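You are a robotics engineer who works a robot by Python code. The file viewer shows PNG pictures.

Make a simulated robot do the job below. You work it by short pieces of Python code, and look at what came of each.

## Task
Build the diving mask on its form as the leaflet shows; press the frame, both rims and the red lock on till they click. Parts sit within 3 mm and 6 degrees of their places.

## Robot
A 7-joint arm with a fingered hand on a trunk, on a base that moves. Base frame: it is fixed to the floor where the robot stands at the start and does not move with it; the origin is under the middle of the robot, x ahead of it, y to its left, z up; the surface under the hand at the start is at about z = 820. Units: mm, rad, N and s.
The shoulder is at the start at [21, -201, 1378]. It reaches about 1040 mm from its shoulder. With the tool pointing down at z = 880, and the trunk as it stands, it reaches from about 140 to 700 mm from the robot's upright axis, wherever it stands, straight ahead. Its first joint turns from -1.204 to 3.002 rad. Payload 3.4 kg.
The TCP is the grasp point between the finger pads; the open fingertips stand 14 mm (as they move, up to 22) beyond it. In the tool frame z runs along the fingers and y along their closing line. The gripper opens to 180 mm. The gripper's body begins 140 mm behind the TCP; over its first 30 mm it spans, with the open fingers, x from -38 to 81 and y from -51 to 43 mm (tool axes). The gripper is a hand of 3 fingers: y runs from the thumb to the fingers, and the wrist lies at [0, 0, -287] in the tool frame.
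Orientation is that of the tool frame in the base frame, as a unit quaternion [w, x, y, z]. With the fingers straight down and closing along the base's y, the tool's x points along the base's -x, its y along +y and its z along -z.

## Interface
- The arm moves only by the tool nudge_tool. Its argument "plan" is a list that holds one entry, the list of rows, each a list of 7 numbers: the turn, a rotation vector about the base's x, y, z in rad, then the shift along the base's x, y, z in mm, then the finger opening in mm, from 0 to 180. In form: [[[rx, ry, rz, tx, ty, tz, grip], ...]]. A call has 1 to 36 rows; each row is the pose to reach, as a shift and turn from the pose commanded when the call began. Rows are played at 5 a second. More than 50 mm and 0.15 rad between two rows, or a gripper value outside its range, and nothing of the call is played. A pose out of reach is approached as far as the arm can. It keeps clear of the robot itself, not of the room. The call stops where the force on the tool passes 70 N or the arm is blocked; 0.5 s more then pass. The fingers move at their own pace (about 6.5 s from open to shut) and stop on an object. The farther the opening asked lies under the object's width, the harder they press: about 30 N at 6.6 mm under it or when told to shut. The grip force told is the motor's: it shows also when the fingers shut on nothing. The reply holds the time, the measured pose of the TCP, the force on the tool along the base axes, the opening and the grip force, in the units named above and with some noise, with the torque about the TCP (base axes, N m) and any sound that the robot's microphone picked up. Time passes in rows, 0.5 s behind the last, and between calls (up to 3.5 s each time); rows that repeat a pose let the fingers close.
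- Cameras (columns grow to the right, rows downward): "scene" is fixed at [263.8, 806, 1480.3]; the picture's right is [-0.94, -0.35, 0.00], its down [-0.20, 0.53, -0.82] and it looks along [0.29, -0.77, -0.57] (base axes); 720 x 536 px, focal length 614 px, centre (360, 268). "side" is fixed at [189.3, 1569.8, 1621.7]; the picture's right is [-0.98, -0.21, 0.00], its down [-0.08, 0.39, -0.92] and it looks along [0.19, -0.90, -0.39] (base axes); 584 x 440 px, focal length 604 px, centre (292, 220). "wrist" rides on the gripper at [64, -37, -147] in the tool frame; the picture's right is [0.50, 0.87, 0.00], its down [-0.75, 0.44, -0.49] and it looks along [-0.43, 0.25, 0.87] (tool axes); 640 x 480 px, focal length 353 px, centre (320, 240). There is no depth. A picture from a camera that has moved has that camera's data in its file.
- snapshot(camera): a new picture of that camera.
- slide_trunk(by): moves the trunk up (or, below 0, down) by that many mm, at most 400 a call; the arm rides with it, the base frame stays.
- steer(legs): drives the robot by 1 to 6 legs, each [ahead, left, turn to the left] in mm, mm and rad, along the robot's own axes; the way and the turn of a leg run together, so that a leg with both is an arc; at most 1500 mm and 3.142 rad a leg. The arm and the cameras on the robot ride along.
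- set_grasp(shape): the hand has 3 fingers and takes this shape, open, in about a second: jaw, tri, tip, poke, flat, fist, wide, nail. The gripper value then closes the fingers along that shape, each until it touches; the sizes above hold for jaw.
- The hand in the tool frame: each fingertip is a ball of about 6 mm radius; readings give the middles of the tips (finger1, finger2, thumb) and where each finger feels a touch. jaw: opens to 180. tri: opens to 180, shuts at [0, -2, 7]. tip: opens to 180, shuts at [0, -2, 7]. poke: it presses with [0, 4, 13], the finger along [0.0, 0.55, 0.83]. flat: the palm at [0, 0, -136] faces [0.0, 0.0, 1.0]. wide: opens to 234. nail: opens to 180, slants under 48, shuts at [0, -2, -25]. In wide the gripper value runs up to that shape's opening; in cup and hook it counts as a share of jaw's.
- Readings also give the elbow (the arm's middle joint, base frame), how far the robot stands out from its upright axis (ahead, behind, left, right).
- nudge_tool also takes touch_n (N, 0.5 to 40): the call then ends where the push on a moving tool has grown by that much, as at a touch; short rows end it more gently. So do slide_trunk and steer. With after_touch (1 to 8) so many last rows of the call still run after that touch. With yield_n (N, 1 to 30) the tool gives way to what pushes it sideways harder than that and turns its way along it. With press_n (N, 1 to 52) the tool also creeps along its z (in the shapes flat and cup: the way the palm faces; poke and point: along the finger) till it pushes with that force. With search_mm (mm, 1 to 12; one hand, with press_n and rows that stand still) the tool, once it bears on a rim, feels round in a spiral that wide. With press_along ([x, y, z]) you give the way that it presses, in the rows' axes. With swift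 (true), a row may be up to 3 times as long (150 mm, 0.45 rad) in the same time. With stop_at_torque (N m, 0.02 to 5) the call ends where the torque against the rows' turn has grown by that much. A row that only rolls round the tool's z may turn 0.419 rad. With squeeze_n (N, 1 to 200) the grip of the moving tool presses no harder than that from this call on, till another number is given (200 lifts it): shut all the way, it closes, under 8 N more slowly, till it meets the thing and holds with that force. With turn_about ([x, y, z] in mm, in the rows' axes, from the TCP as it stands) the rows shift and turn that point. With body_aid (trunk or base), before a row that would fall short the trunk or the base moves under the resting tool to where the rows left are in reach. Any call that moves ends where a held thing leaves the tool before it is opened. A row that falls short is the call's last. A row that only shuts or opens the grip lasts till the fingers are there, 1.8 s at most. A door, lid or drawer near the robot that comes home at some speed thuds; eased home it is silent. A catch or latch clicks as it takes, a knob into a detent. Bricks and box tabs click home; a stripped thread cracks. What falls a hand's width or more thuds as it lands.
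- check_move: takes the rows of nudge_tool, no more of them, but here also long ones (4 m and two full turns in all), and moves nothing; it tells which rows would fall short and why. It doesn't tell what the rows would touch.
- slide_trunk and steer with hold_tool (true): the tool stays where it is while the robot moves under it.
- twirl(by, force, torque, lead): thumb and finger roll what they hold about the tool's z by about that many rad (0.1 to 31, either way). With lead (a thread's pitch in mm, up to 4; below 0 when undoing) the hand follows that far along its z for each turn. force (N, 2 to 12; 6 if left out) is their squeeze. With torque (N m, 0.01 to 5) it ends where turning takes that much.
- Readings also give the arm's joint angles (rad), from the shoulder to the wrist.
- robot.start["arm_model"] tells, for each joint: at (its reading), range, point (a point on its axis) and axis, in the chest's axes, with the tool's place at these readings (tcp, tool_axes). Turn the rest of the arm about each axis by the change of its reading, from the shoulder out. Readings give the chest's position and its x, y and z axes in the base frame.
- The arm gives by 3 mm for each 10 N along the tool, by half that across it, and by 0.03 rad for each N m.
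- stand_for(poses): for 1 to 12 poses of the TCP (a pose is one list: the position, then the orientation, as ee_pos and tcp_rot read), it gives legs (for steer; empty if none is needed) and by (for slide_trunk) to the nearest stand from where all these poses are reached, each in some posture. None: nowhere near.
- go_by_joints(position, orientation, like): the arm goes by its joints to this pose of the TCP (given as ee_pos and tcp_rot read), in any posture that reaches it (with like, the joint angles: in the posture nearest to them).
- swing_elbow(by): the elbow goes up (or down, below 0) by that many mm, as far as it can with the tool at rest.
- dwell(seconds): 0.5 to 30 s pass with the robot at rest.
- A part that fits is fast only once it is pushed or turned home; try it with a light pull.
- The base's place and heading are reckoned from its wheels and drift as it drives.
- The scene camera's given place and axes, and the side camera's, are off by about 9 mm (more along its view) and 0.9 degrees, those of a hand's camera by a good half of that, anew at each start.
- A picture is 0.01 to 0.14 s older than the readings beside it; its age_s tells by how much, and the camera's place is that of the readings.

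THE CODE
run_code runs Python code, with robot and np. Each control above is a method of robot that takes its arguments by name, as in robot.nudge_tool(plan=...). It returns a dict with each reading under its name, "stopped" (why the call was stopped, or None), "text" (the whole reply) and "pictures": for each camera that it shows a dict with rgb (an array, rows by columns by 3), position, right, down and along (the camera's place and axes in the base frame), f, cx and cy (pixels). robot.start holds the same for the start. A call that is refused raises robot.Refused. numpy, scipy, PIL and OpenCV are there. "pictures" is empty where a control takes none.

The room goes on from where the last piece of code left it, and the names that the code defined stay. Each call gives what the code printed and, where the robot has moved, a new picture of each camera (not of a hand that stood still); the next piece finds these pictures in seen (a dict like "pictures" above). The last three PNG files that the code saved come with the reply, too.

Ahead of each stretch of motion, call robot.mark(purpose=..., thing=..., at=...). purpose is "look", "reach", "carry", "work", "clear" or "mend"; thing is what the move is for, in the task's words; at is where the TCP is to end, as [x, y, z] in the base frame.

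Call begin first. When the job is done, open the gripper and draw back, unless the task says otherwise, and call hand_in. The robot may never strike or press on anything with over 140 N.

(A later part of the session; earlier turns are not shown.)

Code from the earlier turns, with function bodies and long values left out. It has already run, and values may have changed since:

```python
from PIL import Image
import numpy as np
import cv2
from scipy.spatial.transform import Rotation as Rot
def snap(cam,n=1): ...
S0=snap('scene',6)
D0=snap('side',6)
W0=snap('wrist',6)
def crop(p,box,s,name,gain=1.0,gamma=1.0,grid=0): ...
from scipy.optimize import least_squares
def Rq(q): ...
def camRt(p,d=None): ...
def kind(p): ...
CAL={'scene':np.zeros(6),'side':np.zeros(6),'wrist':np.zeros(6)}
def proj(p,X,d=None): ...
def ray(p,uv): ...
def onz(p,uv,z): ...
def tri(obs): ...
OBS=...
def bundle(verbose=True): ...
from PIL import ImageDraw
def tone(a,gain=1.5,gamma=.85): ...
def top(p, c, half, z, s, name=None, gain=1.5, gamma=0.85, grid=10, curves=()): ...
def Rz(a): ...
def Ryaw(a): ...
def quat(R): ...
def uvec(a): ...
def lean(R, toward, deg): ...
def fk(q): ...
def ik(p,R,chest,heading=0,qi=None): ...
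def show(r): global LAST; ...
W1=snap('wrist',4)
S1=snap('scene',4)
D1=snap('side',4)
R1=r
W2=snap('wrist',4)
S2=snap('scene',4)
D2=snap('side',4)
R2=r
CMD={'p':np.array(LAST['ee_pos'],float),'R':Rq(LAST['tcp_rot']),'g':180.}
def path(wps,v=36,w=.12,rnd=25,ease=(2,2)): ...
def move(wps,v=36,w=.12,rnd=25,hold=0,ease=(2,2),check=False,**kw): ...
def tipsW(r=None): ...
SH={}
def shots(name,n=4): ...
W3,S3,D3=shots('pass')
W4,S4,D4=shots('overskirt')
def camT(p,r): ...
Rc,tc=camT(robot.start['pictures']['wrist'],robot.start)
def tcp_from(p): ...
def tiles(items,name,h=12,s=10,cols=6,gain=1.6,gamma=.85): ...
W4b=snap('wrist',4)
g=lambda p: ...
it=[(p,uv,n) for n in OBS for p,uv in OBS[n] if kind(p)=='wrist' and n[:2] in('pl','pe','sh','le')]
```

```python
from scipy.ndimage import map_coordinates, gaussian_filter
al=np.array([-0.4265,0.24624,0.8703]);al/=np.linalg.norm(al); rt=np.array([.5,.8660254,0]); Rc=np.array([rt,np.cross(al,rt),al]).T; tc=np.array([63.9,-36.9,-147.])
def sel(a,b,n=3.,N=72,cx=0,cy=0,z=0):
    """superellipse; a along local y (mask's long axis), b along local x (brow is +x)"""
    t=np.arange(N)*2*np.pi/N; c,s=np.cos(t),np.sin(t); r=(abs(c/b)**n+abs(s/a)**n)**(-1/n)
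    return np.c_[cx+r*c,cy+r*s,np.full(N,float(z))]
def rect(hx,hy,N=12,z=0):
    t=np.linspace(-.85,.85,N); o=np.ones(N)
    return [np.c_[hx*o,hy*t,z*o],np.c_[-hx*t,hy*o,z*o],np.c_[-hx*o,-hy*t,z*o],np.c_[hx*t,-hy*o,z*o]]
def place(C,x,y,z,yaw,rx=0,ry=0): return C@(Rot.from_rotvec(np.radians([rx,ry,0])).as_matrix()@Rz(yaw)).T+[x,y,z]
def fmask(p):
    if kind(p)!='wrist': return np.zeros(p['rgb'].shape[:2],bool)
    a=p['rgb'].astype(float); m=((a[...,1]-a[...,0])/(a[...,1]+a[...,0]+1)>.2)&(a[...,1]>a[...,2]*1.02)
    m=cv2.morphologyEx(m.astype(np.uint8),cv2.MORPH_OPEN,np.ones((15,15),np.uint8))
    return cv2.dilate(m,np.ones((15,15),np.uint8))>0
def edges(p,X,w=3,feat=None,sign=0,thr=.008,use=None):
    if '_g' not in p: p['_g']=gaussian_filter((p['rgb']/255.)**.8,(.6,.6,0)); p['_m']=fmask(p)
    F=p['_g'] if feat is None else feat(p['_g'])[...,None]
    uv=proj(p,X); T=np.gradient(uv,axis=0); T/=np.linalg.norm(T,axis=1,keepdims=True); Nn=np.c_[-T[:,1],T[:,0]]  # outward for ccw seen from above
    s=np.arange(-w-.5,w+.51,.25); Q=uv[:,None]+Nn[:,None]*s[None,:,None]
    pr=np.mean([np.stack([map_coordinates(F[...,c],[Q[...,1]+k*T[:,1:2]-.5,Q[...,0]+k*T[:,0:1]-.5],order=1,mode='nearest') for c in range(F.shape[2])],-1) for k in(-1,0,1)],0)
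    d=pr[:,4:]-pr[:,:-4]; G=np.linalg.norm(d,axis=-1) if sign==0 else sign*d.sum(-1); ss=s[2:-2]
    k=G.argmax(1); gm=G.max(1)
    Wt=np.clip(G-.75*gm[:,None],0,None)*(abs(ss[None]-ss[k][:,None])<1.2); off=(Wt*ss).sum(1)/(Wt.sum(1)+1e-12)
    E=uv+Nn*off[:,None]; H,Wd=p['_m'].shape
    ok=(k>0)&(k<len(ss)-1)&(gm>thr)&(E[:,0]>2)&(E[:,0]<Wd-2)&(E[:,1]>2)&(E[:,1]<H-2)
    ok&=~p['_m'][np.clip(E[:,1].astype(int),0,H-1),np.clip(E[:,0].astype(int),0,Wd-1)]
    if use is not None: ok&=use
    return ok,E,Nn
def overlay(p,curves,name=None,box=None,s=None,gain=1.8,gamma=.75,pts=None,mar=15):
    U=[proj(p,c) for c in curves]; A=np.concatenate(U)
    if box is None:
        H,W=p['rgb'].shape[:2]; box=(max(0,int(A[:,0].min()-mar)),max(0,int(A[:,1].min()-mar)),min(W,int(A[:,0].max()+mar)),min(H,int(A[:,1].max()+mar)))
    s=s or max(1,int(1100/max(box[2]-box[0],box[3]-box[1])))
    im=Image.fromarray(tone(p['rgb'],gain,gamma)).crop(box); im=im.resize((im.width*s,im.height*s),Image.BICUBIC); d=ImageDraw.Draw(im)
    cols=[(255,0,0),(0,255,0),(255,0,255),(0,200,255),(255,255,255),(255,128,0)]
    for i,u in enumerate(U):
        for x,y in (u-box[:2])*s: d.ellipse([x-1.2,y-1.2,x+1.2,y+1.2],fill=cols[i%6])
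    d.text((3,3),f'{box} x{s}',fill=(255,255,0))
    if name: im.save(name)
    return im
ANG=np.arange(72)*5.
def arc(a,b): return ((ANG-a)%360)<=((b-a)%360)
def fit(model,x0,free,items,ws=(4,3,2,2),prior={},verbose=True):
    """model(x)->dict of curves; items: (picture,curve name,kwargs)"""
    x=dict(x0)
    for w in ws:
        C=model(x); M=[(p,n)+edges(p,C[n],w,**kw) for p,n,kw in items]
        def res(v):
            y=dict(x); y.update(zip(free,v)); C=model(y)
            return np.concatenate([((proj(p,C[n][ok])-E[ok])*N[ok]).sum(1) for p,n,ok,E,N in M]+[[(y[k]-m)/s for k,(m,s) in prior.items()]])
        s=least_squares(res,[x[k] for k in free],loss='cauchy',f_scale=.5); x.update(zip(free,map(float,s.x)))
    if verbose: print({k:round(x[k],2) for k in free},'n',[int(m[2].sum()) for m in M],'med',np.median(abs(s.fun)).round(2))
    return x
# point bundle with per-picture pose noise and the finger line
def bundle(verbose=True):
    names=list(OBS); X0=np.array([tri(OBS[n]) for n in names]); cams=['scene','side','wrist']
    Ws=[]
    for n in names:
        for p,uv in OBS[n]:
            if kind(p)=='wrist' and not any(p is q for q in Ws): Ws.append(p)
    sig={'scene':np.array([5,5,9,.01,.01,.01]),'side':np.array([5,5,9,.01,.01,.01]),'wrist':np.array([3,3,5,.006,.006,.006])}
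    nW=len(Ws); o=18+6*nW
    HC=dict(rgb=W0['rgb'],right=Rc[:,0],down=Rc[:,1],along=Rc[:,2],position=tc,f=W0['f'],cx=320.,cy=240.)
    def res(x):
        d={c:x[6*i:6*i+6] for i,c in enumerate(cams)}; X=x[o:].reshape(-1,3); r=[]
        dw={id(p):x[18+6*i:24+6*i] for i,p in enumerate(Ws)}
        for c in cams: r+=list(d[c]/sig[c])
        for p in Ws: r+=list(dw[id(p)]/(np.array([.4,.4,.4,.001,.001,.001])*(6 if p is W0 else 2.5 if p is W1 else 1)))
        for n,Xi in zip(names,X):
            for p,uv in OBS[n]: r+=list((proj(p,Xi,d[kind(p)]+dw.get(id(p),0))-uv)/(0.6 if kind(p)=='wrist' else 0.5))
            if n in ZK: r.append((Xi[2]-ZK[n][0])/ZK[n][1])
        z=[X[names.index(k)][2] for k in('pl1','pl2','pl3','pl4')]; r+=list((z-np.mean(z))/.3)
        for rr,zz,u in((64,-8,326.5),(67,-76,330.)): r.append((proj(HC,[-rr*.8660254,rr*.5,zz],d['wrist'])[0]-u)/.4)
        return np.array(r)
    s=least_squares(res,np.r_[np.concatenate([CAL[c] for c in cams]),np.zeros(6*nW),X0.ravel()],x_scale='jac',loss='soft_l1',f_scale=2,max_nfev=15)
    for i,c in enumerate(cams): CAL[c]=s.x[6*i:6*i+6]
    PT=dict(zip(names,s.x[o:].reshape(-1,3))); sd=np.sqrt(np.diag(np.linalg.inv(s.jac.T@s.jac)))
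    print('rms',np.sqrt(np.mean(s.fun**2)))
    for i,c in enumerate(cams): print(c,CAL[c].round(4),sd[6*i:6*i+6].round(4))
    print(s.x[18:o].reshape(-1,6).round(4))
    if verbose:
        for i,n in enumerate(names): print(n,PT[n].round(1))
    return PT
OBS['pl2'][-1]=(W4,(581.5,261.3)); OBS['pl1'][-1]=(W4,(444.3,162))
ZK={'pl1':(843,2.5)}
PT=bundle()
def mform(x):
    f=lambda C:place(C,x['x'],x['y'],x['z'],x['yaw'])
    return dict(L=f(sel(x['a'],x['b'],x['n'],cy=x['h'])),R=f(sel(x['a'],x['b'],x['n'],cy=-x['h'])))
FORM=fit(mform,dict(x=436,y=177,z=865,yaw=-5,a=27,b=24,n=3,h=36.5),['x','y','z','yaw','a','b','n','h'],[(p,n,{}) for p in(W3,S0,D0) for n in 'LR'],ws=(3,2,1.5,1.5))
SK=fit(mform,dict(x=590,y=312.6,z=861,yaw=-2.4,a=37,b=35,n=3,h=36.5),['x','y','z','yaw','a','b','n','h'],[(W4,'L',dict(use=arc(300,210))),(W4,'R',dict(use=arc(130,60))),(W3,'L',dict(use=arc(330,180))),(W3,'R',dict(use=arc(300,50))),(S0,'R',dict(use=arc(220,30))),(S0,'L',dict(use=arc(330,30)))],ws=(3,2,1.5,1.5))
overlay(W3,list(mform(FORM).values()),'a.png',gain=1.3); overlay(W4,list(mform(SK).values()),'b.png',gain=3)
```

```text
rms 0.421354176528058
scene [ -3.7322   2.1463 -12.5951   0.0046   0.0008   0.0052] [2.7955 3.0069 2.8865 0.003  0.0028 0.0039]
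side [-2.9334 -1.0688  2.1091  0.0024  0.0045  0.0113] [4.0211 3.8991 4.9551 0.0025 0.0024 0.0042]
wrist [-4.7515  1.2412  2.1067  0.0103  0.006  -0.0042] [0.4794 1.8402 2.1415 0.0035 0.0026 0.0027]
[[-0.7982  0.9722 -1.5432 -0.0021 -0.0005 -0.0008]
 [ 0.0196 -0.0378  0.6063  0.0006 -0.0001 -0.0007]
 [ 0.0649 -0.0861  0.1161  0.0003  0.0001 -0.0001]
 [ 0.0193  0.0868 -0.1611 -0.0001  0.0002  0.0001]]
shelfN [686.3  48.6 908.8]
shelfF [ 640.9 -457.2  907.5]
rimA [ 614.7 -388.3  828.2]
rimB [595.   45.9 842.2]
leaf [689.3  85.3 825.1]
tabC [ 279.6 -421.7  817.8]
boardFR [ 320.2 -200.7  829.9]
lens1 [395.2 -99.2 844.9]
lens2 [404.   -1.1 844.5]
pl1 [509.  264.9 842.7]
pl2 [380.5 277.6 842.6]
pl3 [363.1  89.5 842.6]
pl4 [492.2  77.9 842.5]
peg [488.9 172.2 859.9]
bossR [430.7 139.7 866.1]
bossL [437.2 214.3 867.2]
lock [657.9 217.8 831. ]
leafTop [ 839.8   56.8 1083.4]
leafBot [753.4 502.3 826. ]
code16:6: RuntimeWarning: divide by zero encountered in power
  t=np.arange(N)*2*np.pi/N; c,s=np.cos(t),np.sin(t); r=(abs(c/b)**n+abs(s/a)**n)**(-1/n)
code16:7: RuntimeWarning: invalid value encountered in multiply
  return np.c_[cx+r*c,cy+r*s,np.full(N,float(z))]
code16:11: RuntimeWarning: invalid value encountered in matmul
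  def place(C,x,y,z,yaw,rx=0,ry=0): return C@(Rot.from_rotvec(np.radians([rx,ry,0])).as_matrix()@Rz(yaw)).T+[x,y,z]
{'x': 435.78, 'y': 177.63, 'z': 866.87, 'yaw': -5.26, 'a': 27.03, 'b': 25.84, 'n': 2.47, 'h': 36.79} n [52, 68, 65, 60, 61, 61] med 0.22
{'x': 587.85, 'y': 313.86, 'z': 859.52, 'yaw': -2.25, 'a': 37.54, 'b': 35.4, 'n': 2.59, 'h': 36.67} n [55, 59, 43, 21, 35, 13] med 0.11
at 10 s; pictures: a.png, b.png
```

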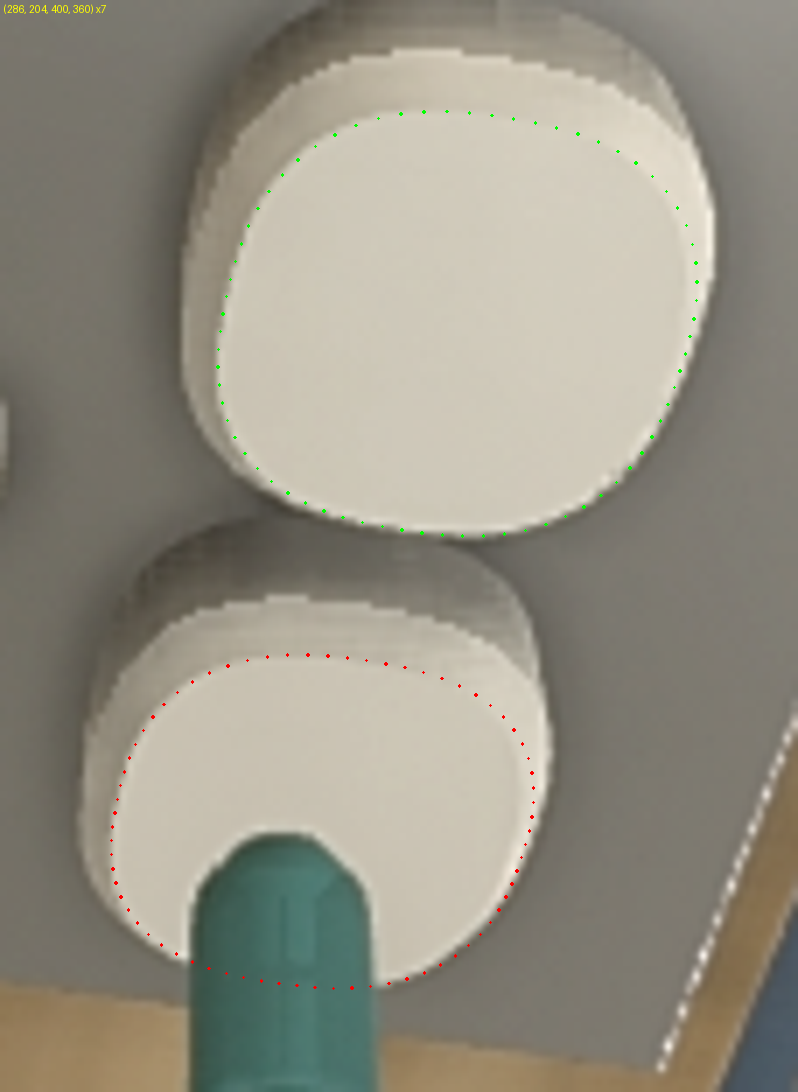

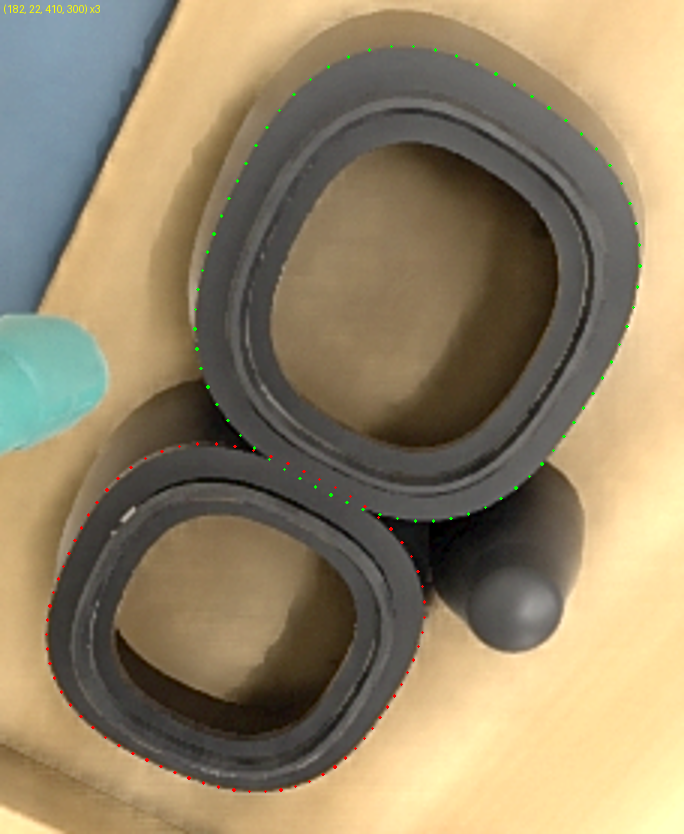

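```python
def sync(W=None,rot=False):
    W=W or snap('wrist'); p,R=tcp_from(W); print('tcp(cam)',p.round(2),'cmd diff',(p-CMD['p']).round(2),np.degrees(Rot.from_matrix(R@CMD['R'].T).as_rotvec()).round(2)); CMD['p']=p
    if rot: CMD['R']=R
sync(W4)
gp=place(np.array([[-18.4,0,0]]),SK['x'],SK['y'],857,SK['yaw'])[0]; print(gp)
robot.mark(purpose='reach',thing='black skirt',at=gp.tolist())
r=move([(gp+[0,0,25],Ryaw(90+SK['yaw']),108),(gp,None,102)],v=16,squeeze_n=12)
r=move([(None,None,70)],hold=3,squeeze_n=12)
W5,S5,D5=shots('skirtgrip'); print(tcp_from(W5)[0])
```

```text
tcp(cam) [566.88 307.08 903.6 ] cmd diff [-1.12 -0.92 -1.4 ] [-0.18  0.01  0.17]
[569.46687673 314.5787483  857.        ]
clock: 12.0
ee_pos: [567.7, 314.4, 858.2]
tcp_rot: [0.0, -0.693, 0.721, 0.001]
wrist_force: [0.1, 0.0, 0.8]
wrist_torque: [0.01, -0.03, -0.01]
finger_gap: 101.3
gripper_force: 0.0
shape: jaw
fingertips: [[49.8, 29.3, 6.4], [-50.0, 29.2, 6.6], [-0.5, -57.4, 7.0]]
joint angles: [1.299, 0.068, -1.363, 1.122, -1.925, 1.6, 1.058]
joints allow a turn about the tool's z of: [2.269, -4.014]
robot x, y, heading: [8.5, 186.1, 0.006]
err [-1.8 -0.2  1.2] [ 0.08  0.08 -0.02]
clock: 14.0
ee_pos: [569.0, 314.4, 859.4]
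tcp_rot: [0.0, -0.692, 0.722, 0.0]
wrist_force: [-0.2, 0.2, 1.6]
mean force: [-0.15, -0.35, 0.83]
wrist_torque: [-0.03, -0.03, -0.04]
finger_gap: 71.1
gripper_force: 3.8
shape: jaw
fingertips: [[33.6, 25.2, 7.3], [-31.5, 20.1, 6.4], [0.4, -44.1, 7.9]]
touch: [[33.8, 21.6, 8.0], [-32.4, 15.3, 8.3], [0.5, -41.5, 8.9]]
joint angles: [1.3, 0.068, -1.363, 1.121, -1.925, 1.6, 1.058]
joints allow a turn about the tool's z of: [2.269, -4.014]
robot x, y, heading: [8.6, 186.1, 0.006]
err [-0.5 -0.2  2.4] [ 0.    0.   -0.18]
[568.72341257 315.31345762 859.48406294]
at 14 s; pictures: scene, wrist, side
```

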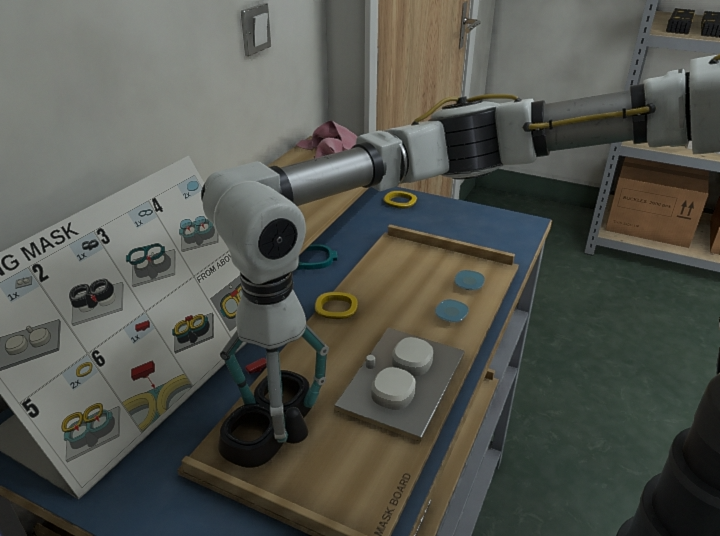

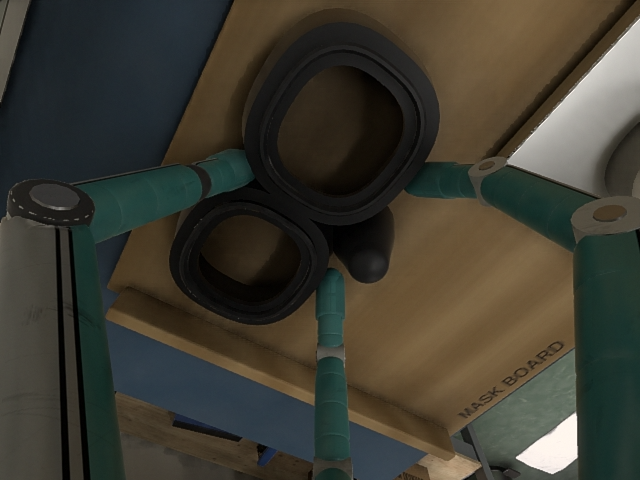

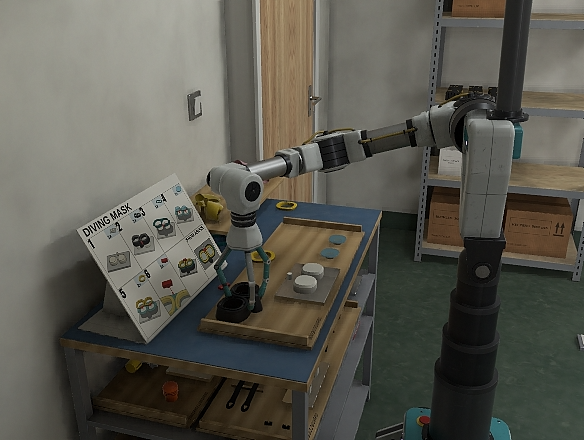

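```python
def mskirt(x):
    f=lambda C:place(C,x['x'],x['y'],x['z'],x['yaw'],x.get('rx',0),x.get('ry',0))
    return dict(L=f(sel(x['a'],x['b'],2.6,cy=x['h'])),R=f(sel(x['a'],x['b'],2.6,cy=-x['h'])),Li=f(sel(x['ai'],x['bi'],2.6,cy=x['h'],z=x['zi'])),Ri=f(sel(x['ai'],x['bi'],2.6,cy=-x['h'],z=x['zi'])))
SK.update(ai=24.5,bi=22.5,zi=0,rx=0,ry=0)
SK=fit(mskirt,SK,['ai','bi','zi'],[(W4,'Ri',{}),(W4,'Li',dict(use=arc(170,10)))])
skit=lambda W:[(W,'L',dict(use=arc(300,210))),(W,'R',dict(use=arc(130,60))),(W,'Ri',{}),(W,'Li',dict(use=arc(170,10)))]
SK5=fit(mskirt,SK,['x','y','z','yaw','rx','ry'],skit(W5),ws=(8,5,3,2))
robot.mark(purpose='carry',thing='black skirt',at=[418,179,869])
r=move([(None,None,55)],hold=2,squeeze_n=12)
if r['gripper_force']>7:
    p0=CMD['p'].copy()
    r=move([(p0+[0,0,55],None,None),([418,179,912],Ryaw(90+FORM['yaw']),None),([418,179,902],None,None)],v=24,rnd=20)
W6,S6,D6=shots('skirtover'); print(tcp_from(W6)[0])
```

```text
{'ai': 24.32, 'bi': 22.74, 'zi': -0.68} n [72, 41] med 0.54
{'x': 588.02, 'y': 315.13, 'z': 861.52, 'yaw': -7.28, 'rx': -0.38, 'ry': -0.17} n [39, 50, 71, 41] med 0.22
clock: 14.9
ee_pos: [568.9, 314.4, 859.1]
tcp_rot: [-0.001, -0.692, 0.722, 0.001]
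wrist_force: [0.6, 0.6, 1.6]
mean force: [0.1, 0.26, 2.1]
wrist_torque: [0.03, 0.06, -0.04]
finger_gap: 63.9
gripper_force: 12.2
shape: jaw
fingertips: [[26.3, 24.3, 5.5], [-22.7, 18.9, 4.6], [0.2, -42.1, 7.0]]
touch: [[27.3, 20.4, 11.0], [-21.9, 17.6, 8.9], [1.6, -40.1, 7.4]]
joint angles: [1.3, 0.066, -1.363, 1.117, -1.923, 1.602, 1.056]
joints allow a turn about the tool's z of: [2.269, -4.014]
robot x, y, heading: [8.5, 186.2, 0.006]
err [-0.6 -0.2  2.1] [ 0.    0.16 -0.18]
clock: 18.3
ee_pos: [418.0, 178.4, 902.7]
tcp_rot: [-0.001, -0.674, 0.739, 0.001]
wrist_force: [-0.8, -0.6, -0.7]
wrist_torque: [0.02, 0.02, 0.04]
finger_gap: 64.1
gripper_force: 11.9
shape: jaw
fingertips: [[27.3, 21.4, 5.4], [-21.6, 17.4, 5.4], [0.4, -44.0, 7.1]]
touch: [[28.9, 17.9, 11.0], [-22.2, 13.6, 10.9], [-0.7, -42.5, 7.0]]
joint angles: [1.253, 0.504, -1.33, 1.908, -1.838, 1.733, 1.438]
joints allow a turn about the tool's z of: [1.571, -4.363]
robot x, y, heading: [8.5, 186.2, 0.006]
err [ 0.  -0.6  0.7] [ 0.01  0.16 -0.01]
[417.77572496 178.15147833 902.8312348 ]
at 18 s; pictures: scene, wrist, side
```

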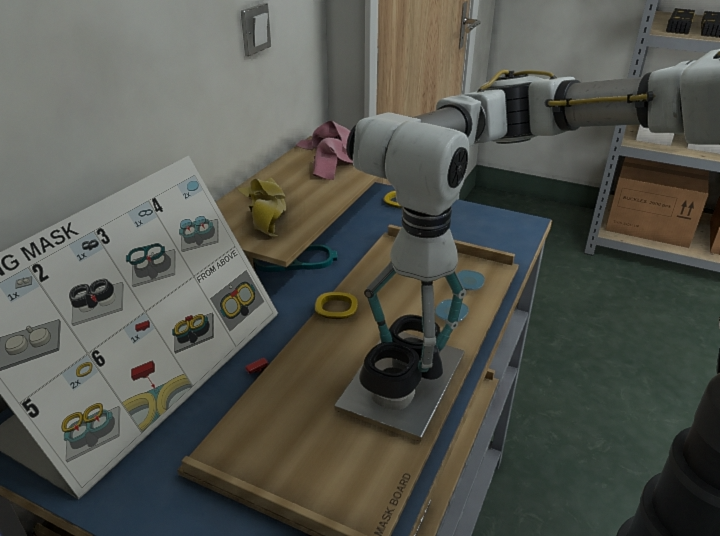

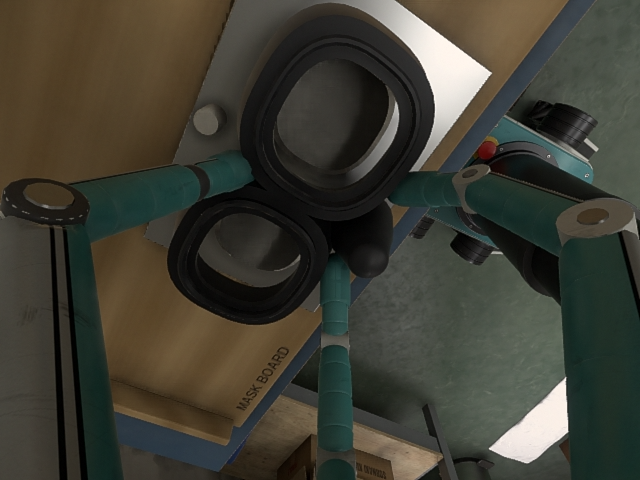

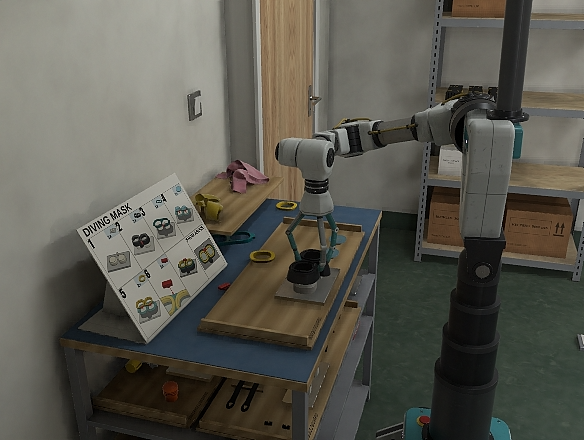

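```python
x0=dict(SK5,x=438,y=176,z=905,yaw=-9)
SK6=fit(mskirt,x0,['x','y','z','yaw','rx','ry'],skit(W6),ws=(8,6,4,3,2))
def mplate(x):
    return {str(i):place(C,x['x'],x['y'],x['z'],x['yaw']) for i,C in enumerate(rect(x['hx'],x['hy'],N=24))}
PL=fit(mplate,dict(x=436.2,y=177.5,z=842.6,yaw=-5.25,hx=64.7,hy=94.2),['x','y','z','yaw','hx','hy'],[(p,str(i),{}) for p in(W3,S0) for i in range(4)]+[(W4,'0',{}),(W4,'1',{})],ws=(2,1.5))
overlay(W6,list(mskirt(SK6).values())+list(mplate(PL).values())+[np.array([PT[k] for k in('pl1','pl2','pl3','pl4','peg')])],'a.png',box=(130,0,520,340),s=3,gain=2)
overlay(S6,list(mskirt(SK6).values())+list(mplate(PL).values()),'b.png',gain=2)
```

```text
{'x': 438.72, 'y': 175.89, 'z': 904.75, 'yaw': -8.77, 'rx': 0.72, 'ry': -0.62} n [39, 50, 64, 39] med 0.24
{'x': 436.12, 'y': 177.62, 'z': 843.05, 'yaw': -5.16, 'hx': 64.9, 'hy': 94.55} n [24, 16, 24, 24, 23, 24, 24, 17, 9, 22] med 0.2
at 18 s; pictures: a.png, b.png
```

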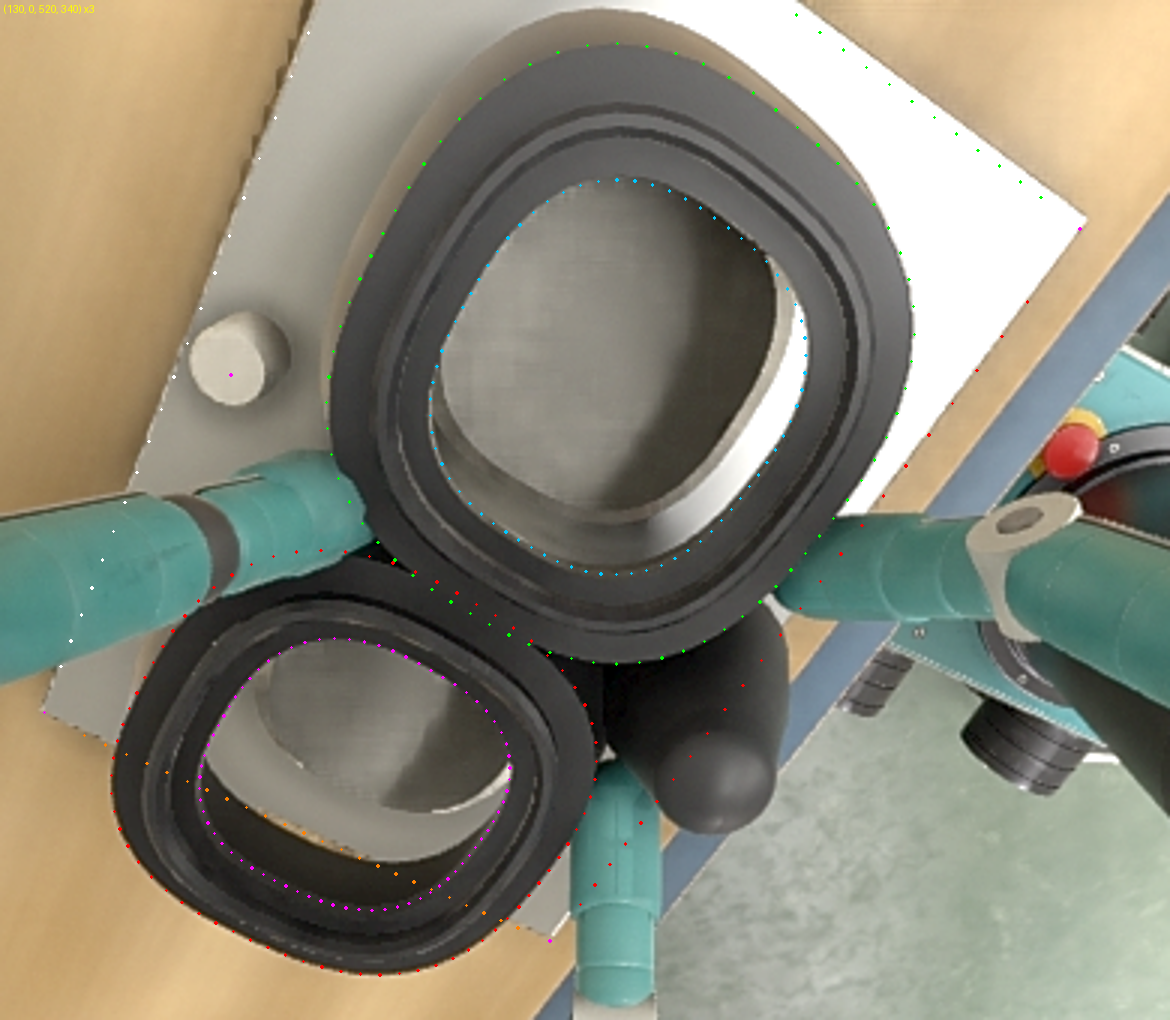

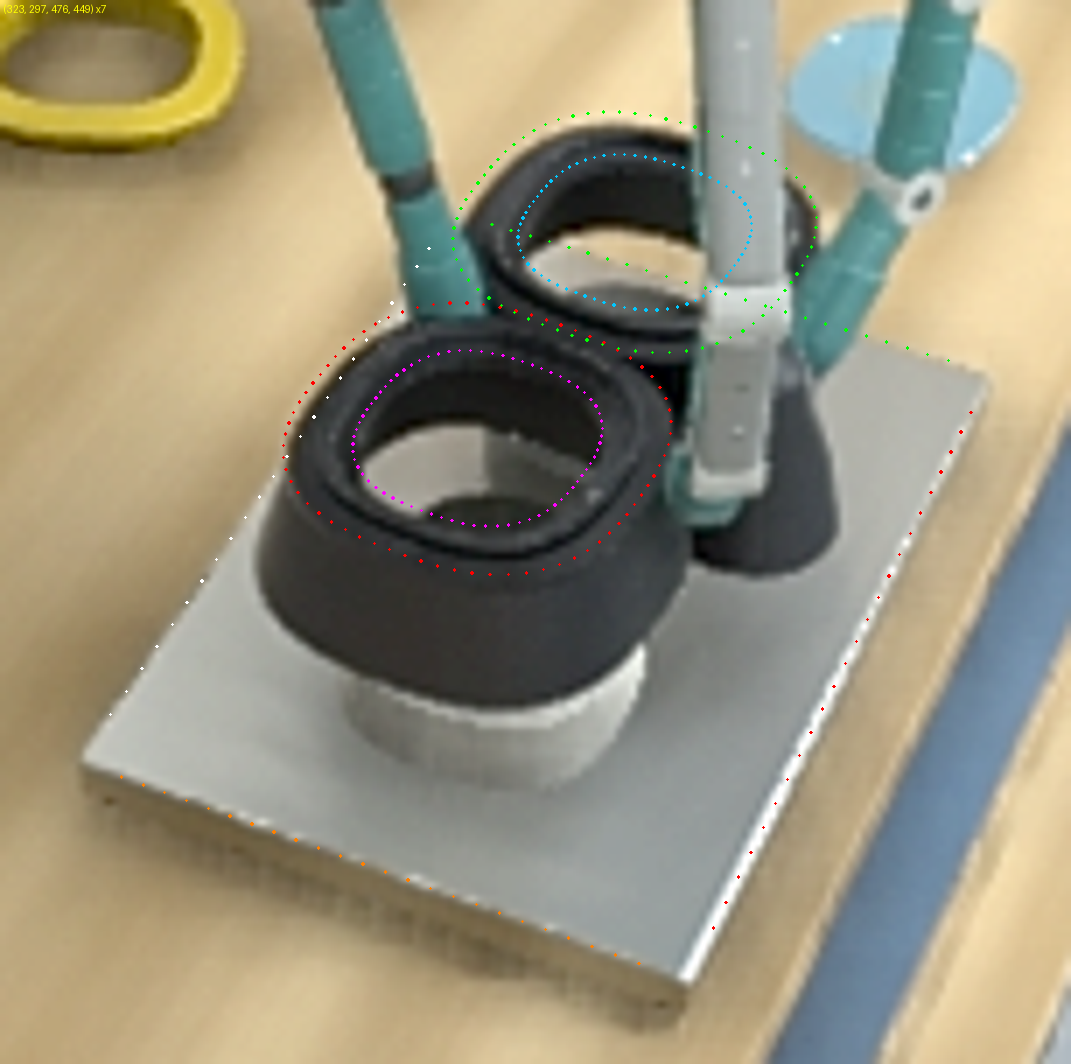

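```python
def mplate(x):
    f=lambda C:place(C,x['x'],x['y'],x['z'],x['yaw'],x.get('rx',0),x.get('ry',0))
    d={str(i):f(C) for i,C in enumerate(rect(x['hx'],x['hy'],N=24))}
    d['peg']=f(sel(x['pr'],x['pr'],2,cx=x['px'],z=x['pz'],N=72))
    d['L']=f(sel(27,25.3,2.6,cy=36.6,z=24));d['R']=f(sel(27,25.3,2.6,cy=-36.6,z=24))
    return d
PL.update(pr=6,px=53,pz=17.5,rx=0,ry=0)
PL=fit(mplate,PL,['pr','px','pz'],[(p,'peg',{}) for p in(W3,W4,S0)],ws=(2,1.5))
ix=np.arange(24)
it=[(W6,'0',dict(use=(ix<15)|(ix>22))),(W6,'3',{}),(W6,'2',dict(use=ix>18)),(W6,'peg',{}),(W6,'1',dict(use=(ix<1)|(ix>22)))]
PL6=fit(mplate,dict(PL,y=175.5),['x','y','z','yaw','rx','ry'],it,ws=(4,3,2),prior=dict(rx=(0,.3),ry=(0,.3)))
overlay(W6,list(mplate(PL6).values()),'a.png',box=(130,0,520,340),s=3,gain=1.5)
OBS['pl1'].append((W6,(144,236.7)));OBS['pl2'].append((W6,(314.5,312.3)));OBS['pl3'].append((W6,(492.7,72.7)));OBS['peg'].append((W6,(205.7,121.3)))
for k in('pl1','pl2','pl3','peg'): print(k,onz(W6,OBS[k][-1][1],PT[k][2])-PT[k])
print(fit(mskirt,SK6,['x','y','yaw'],[(S6,'L',dict(use=arc(330,60))),(S6,'R',dict(use=arc(250,360)))]))
```

```text
{'pr': 6.21, 'px': 53.34, 'pz': 16.53} n [65, 53, 72] med 0.31
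{'x': 436.69, 'y': 176.16, 'z': 843.24, 'yaw': -5.17, 'rx': 0.06, 'ry': -0.08} n [11, 11, 5, 61, 2] med 0.14
pl1 [ 0.57127255 -0.41335799  0.        ]
pl2 [-0.22634    -1.62584733  0.        ]
pl3 [-0.1696514  -2.01705259  0.        ]
peg [ 1.10685093 -1.49047175  0.        ]
{'x': 436.88, 'y': 179.84, 'yaw': -9.01} n [18, 20] med 0.15
{'x': 436.88307895231674, 'y': 179.84385741863017, 'z': 904.7518929921735, 'yaw': -9.010695641195284, 'a': 37.544216727149816, 'b': 35.39603883295481, 'n': 2.593264073113927, 'h': 36.67031266943269, 'ai': 24.31983327569526, 'bi': 22.744270747884027, 'zi': -0.6822444284925108, 'rx': 0.7164923742359719, 'ry': -0.6195888485550373}
at 18 s; pictures: a.png
```

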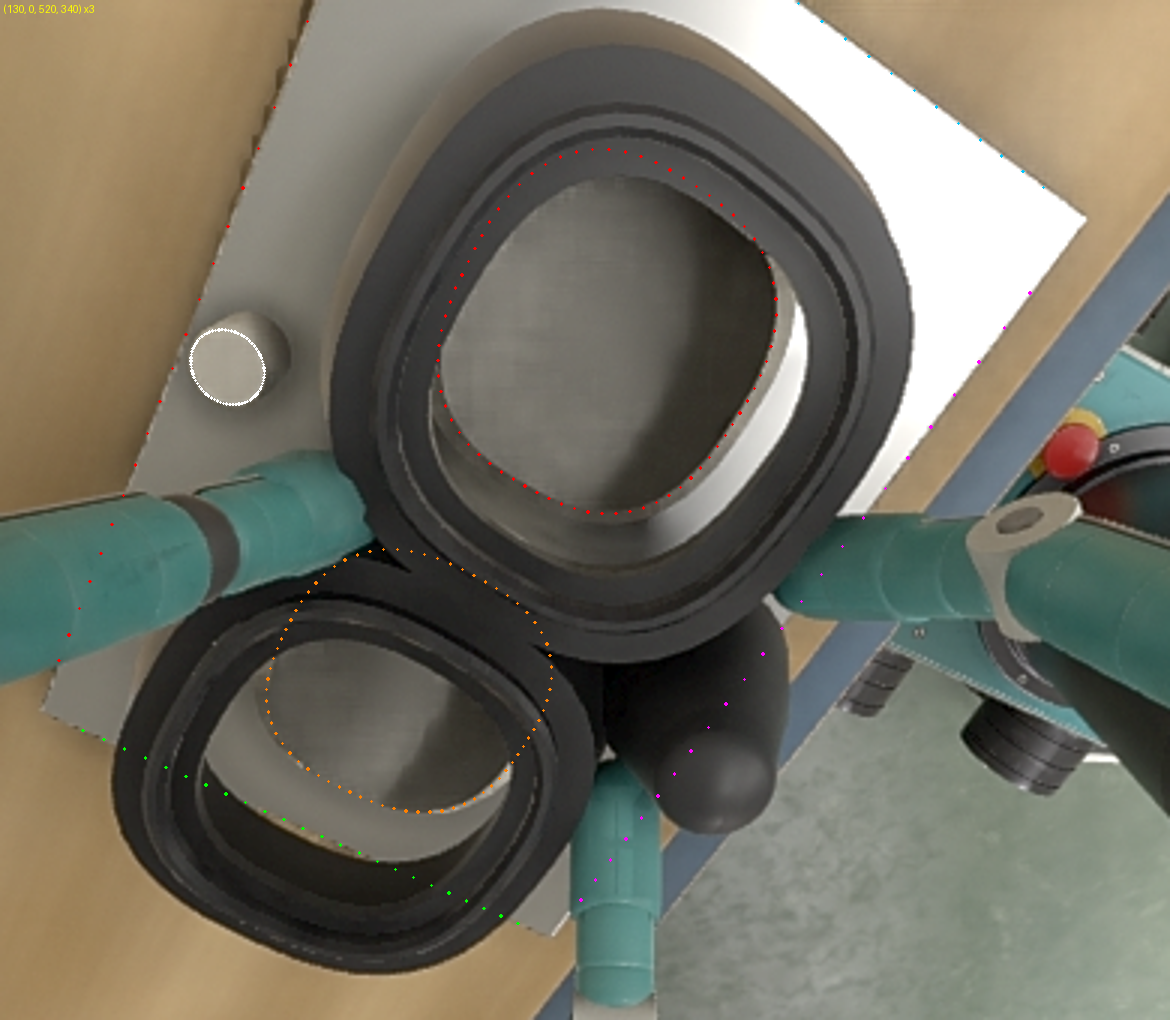

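```python
def PR(x): return np.array([x['x'],x['y'],x['z']]),Rot.from_rotvec(np.radians([x.get('rx',0),x.get('ry',0),0])).as_matrix()@Rz(x['yaw'])
def align(obj,tgt):
    p,R=PR(obj);q,Q=PR(tgt);D=Q@R.T
    return q+D@(CMD['p']-p),D@CMD['R']
sync(W6)
p,R=align(dict(x=438.3,y=176.5,z=903,yaw=-8.85,rx=.3,ry=-.3),dict(x=436.7,y=176.2,z=897,yaw=-5.17))
robot.mark(purpose='carry',thing='black skirt',at=[p[0],p[1],870])
r=move([(p,R,None),([p[0],p[1],866],None,None)],v=5,w=.03,rnd=2,touch_n=4,ease=(0,0))
W7,S7,D7=shots('skirtdown'); print(tcp_from(W7)[0])
SK7=fit(mskirt,dict(SK6,x=436.7,y=176.2,z=872,yaw=-5.2),['x','y','z','yaw','rx','ry'],skit(W7),ws=(8,6,4,3,2))
```

```text
tcp(cam) [417.78 178.15 902.83] cmd diff [-0.22 -0.85  0.83] [ 0.01  0.22 -0.03]
clock: 20.9
ee_pos: [415.6, 177.6, 870.5]
tcp_rot: [-0.005, -0.696, 0.718, -0.002]
wrist_force: [-0.8, 0.8, 0.5]
wrist_torque: [-0.04, 0.05, -0.02]
finger_gap: 65.1
gripper_force: 11.6
shape: jaw
fingertips: [[27.2, 20.6, 6.2], [-20.7, 17.2, 4.6], [-0.5, -45.7, 7.6]]
touch: [[29.0, 17.7, 10.9], [-22.3, 13.9, 11.5], [0.0, -43.0, 8.2]]
joint angles: [1.215, 0.508, -1.368, 1.897, -1.888, 1.695, 1.368]
joints allow a turn about the tool's z of: [1.745, -4.363]
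robot x, y, heading: [8.5, 186.1, 0.006]
stopped in row 9: the force on the tool changed by as much as was asked; the commanded pose now lies on the row's line, as far along as the tool got
STOPPED: stopped in row 9: the force on the tool changed by as much as was asked; the commanded pose now lies on the row's line, as far along as the tool got
err [-0.5  1.1  4.5] [-0.25 -0.03 -0.2 ]
[415.58235749 178.71043492 869.82978399]
{'x': 437.36, 'y': 177.35, 'z': 871.74, 'yaw': -4.68, 'rx': 0.08, 'ry': -0.21} n [40, 49, 63, 41] med 0.25
at 21 s; pictures: scene, wrist, side
```

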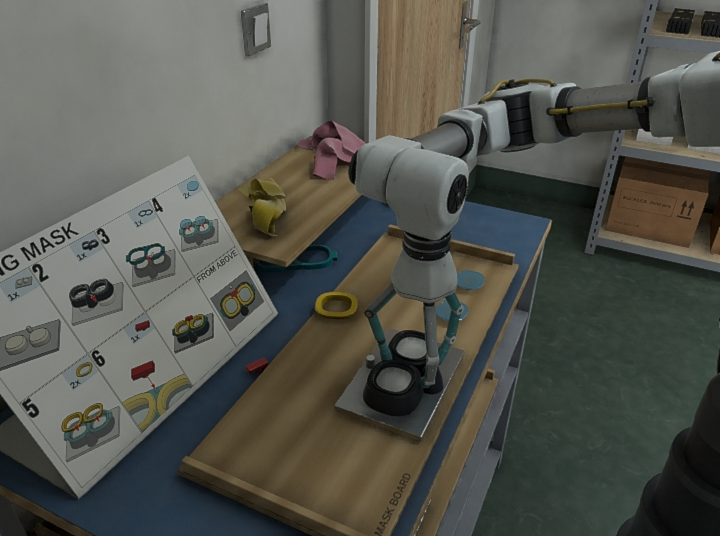

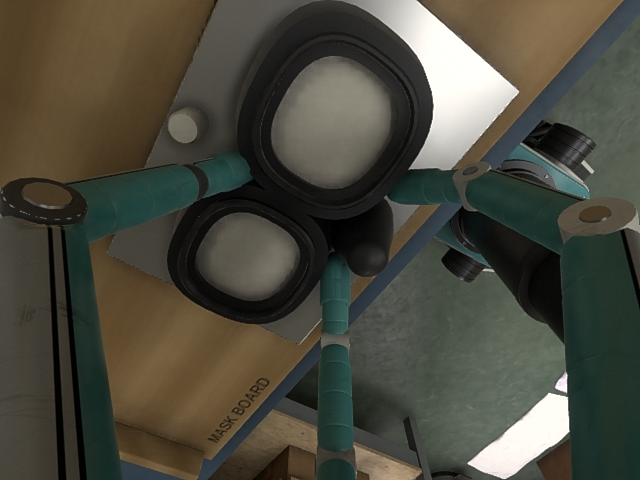

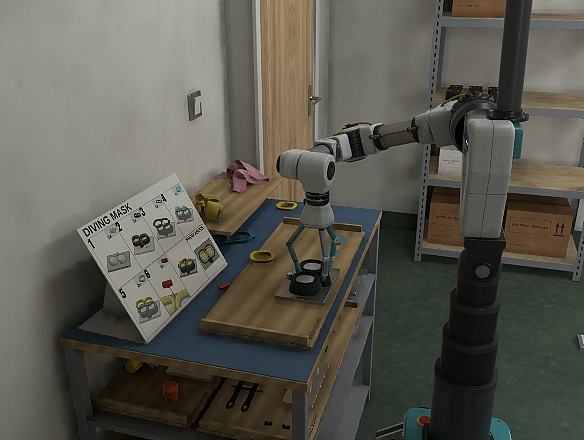

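```python
sync(W7)
robot.mark(purpose='clear',thing='black skirt',at=[416,170,925])
p0=CMD['p'].copy()
rows=[[0,0,0,0,0,0,95]]+[[0,0,0,0,y,z,95] for y,z in((0,6),(0,20),(-2,38),(-8,52),(-12,58))]
r=robot.nudge_tool(plan=[rows]); show(r); CMD.update(p=p0+[0,-12,58],g=95)
W8,S8,D8=shots('skirtfree'); sync(W8)
top(W2,(695,-105),60,830,8,'a.png',2.5,.7)
top(W1,(695,-105),60,830,8,'b.png',2.5,.7)
top(W8,(436,177),90,871.5,6,'c.png',2.5,.7)
```

```text
tcp(cam) [415.58 178.71 869.83] cmd diff [-0.02  1.11 -0.67] [ 0.02 -0.02 -0.15]
clock: 24.0
ee_pos: [415.8, 165.9, 929.1]
tcp_rot: [-0.004, -0.696, 0.718, -0.002]
wrist_force: [-0.2, -0.4, 0.0]
wrist_torque: [0.0, 0.01, -0.01]
finger_gap: 95.0
gripper_force: 0.1
shape: jaw
fingertips: [[46.3, 26.1, 7.5], [-46.7, 28.9, 6.7], [-0.2, -54.5, 7.2]]
joint angles: [1.29, 0.531, -1.304, 1.939, -1.789, 1.772, 1.386]
joints allow a turn about the tool's z of: [1.571, -4.363]
robot x, y, heading: [8.5, 186.1, 0.006]
tcp(cam) [415.4  166.14 930.37] cmd diff [-0.19 -0.57  2.54] [ 0.17 -0.22 -0.07]
at 24 s; pictures: scene, wrist, side, a.png, b.png, c.png
```

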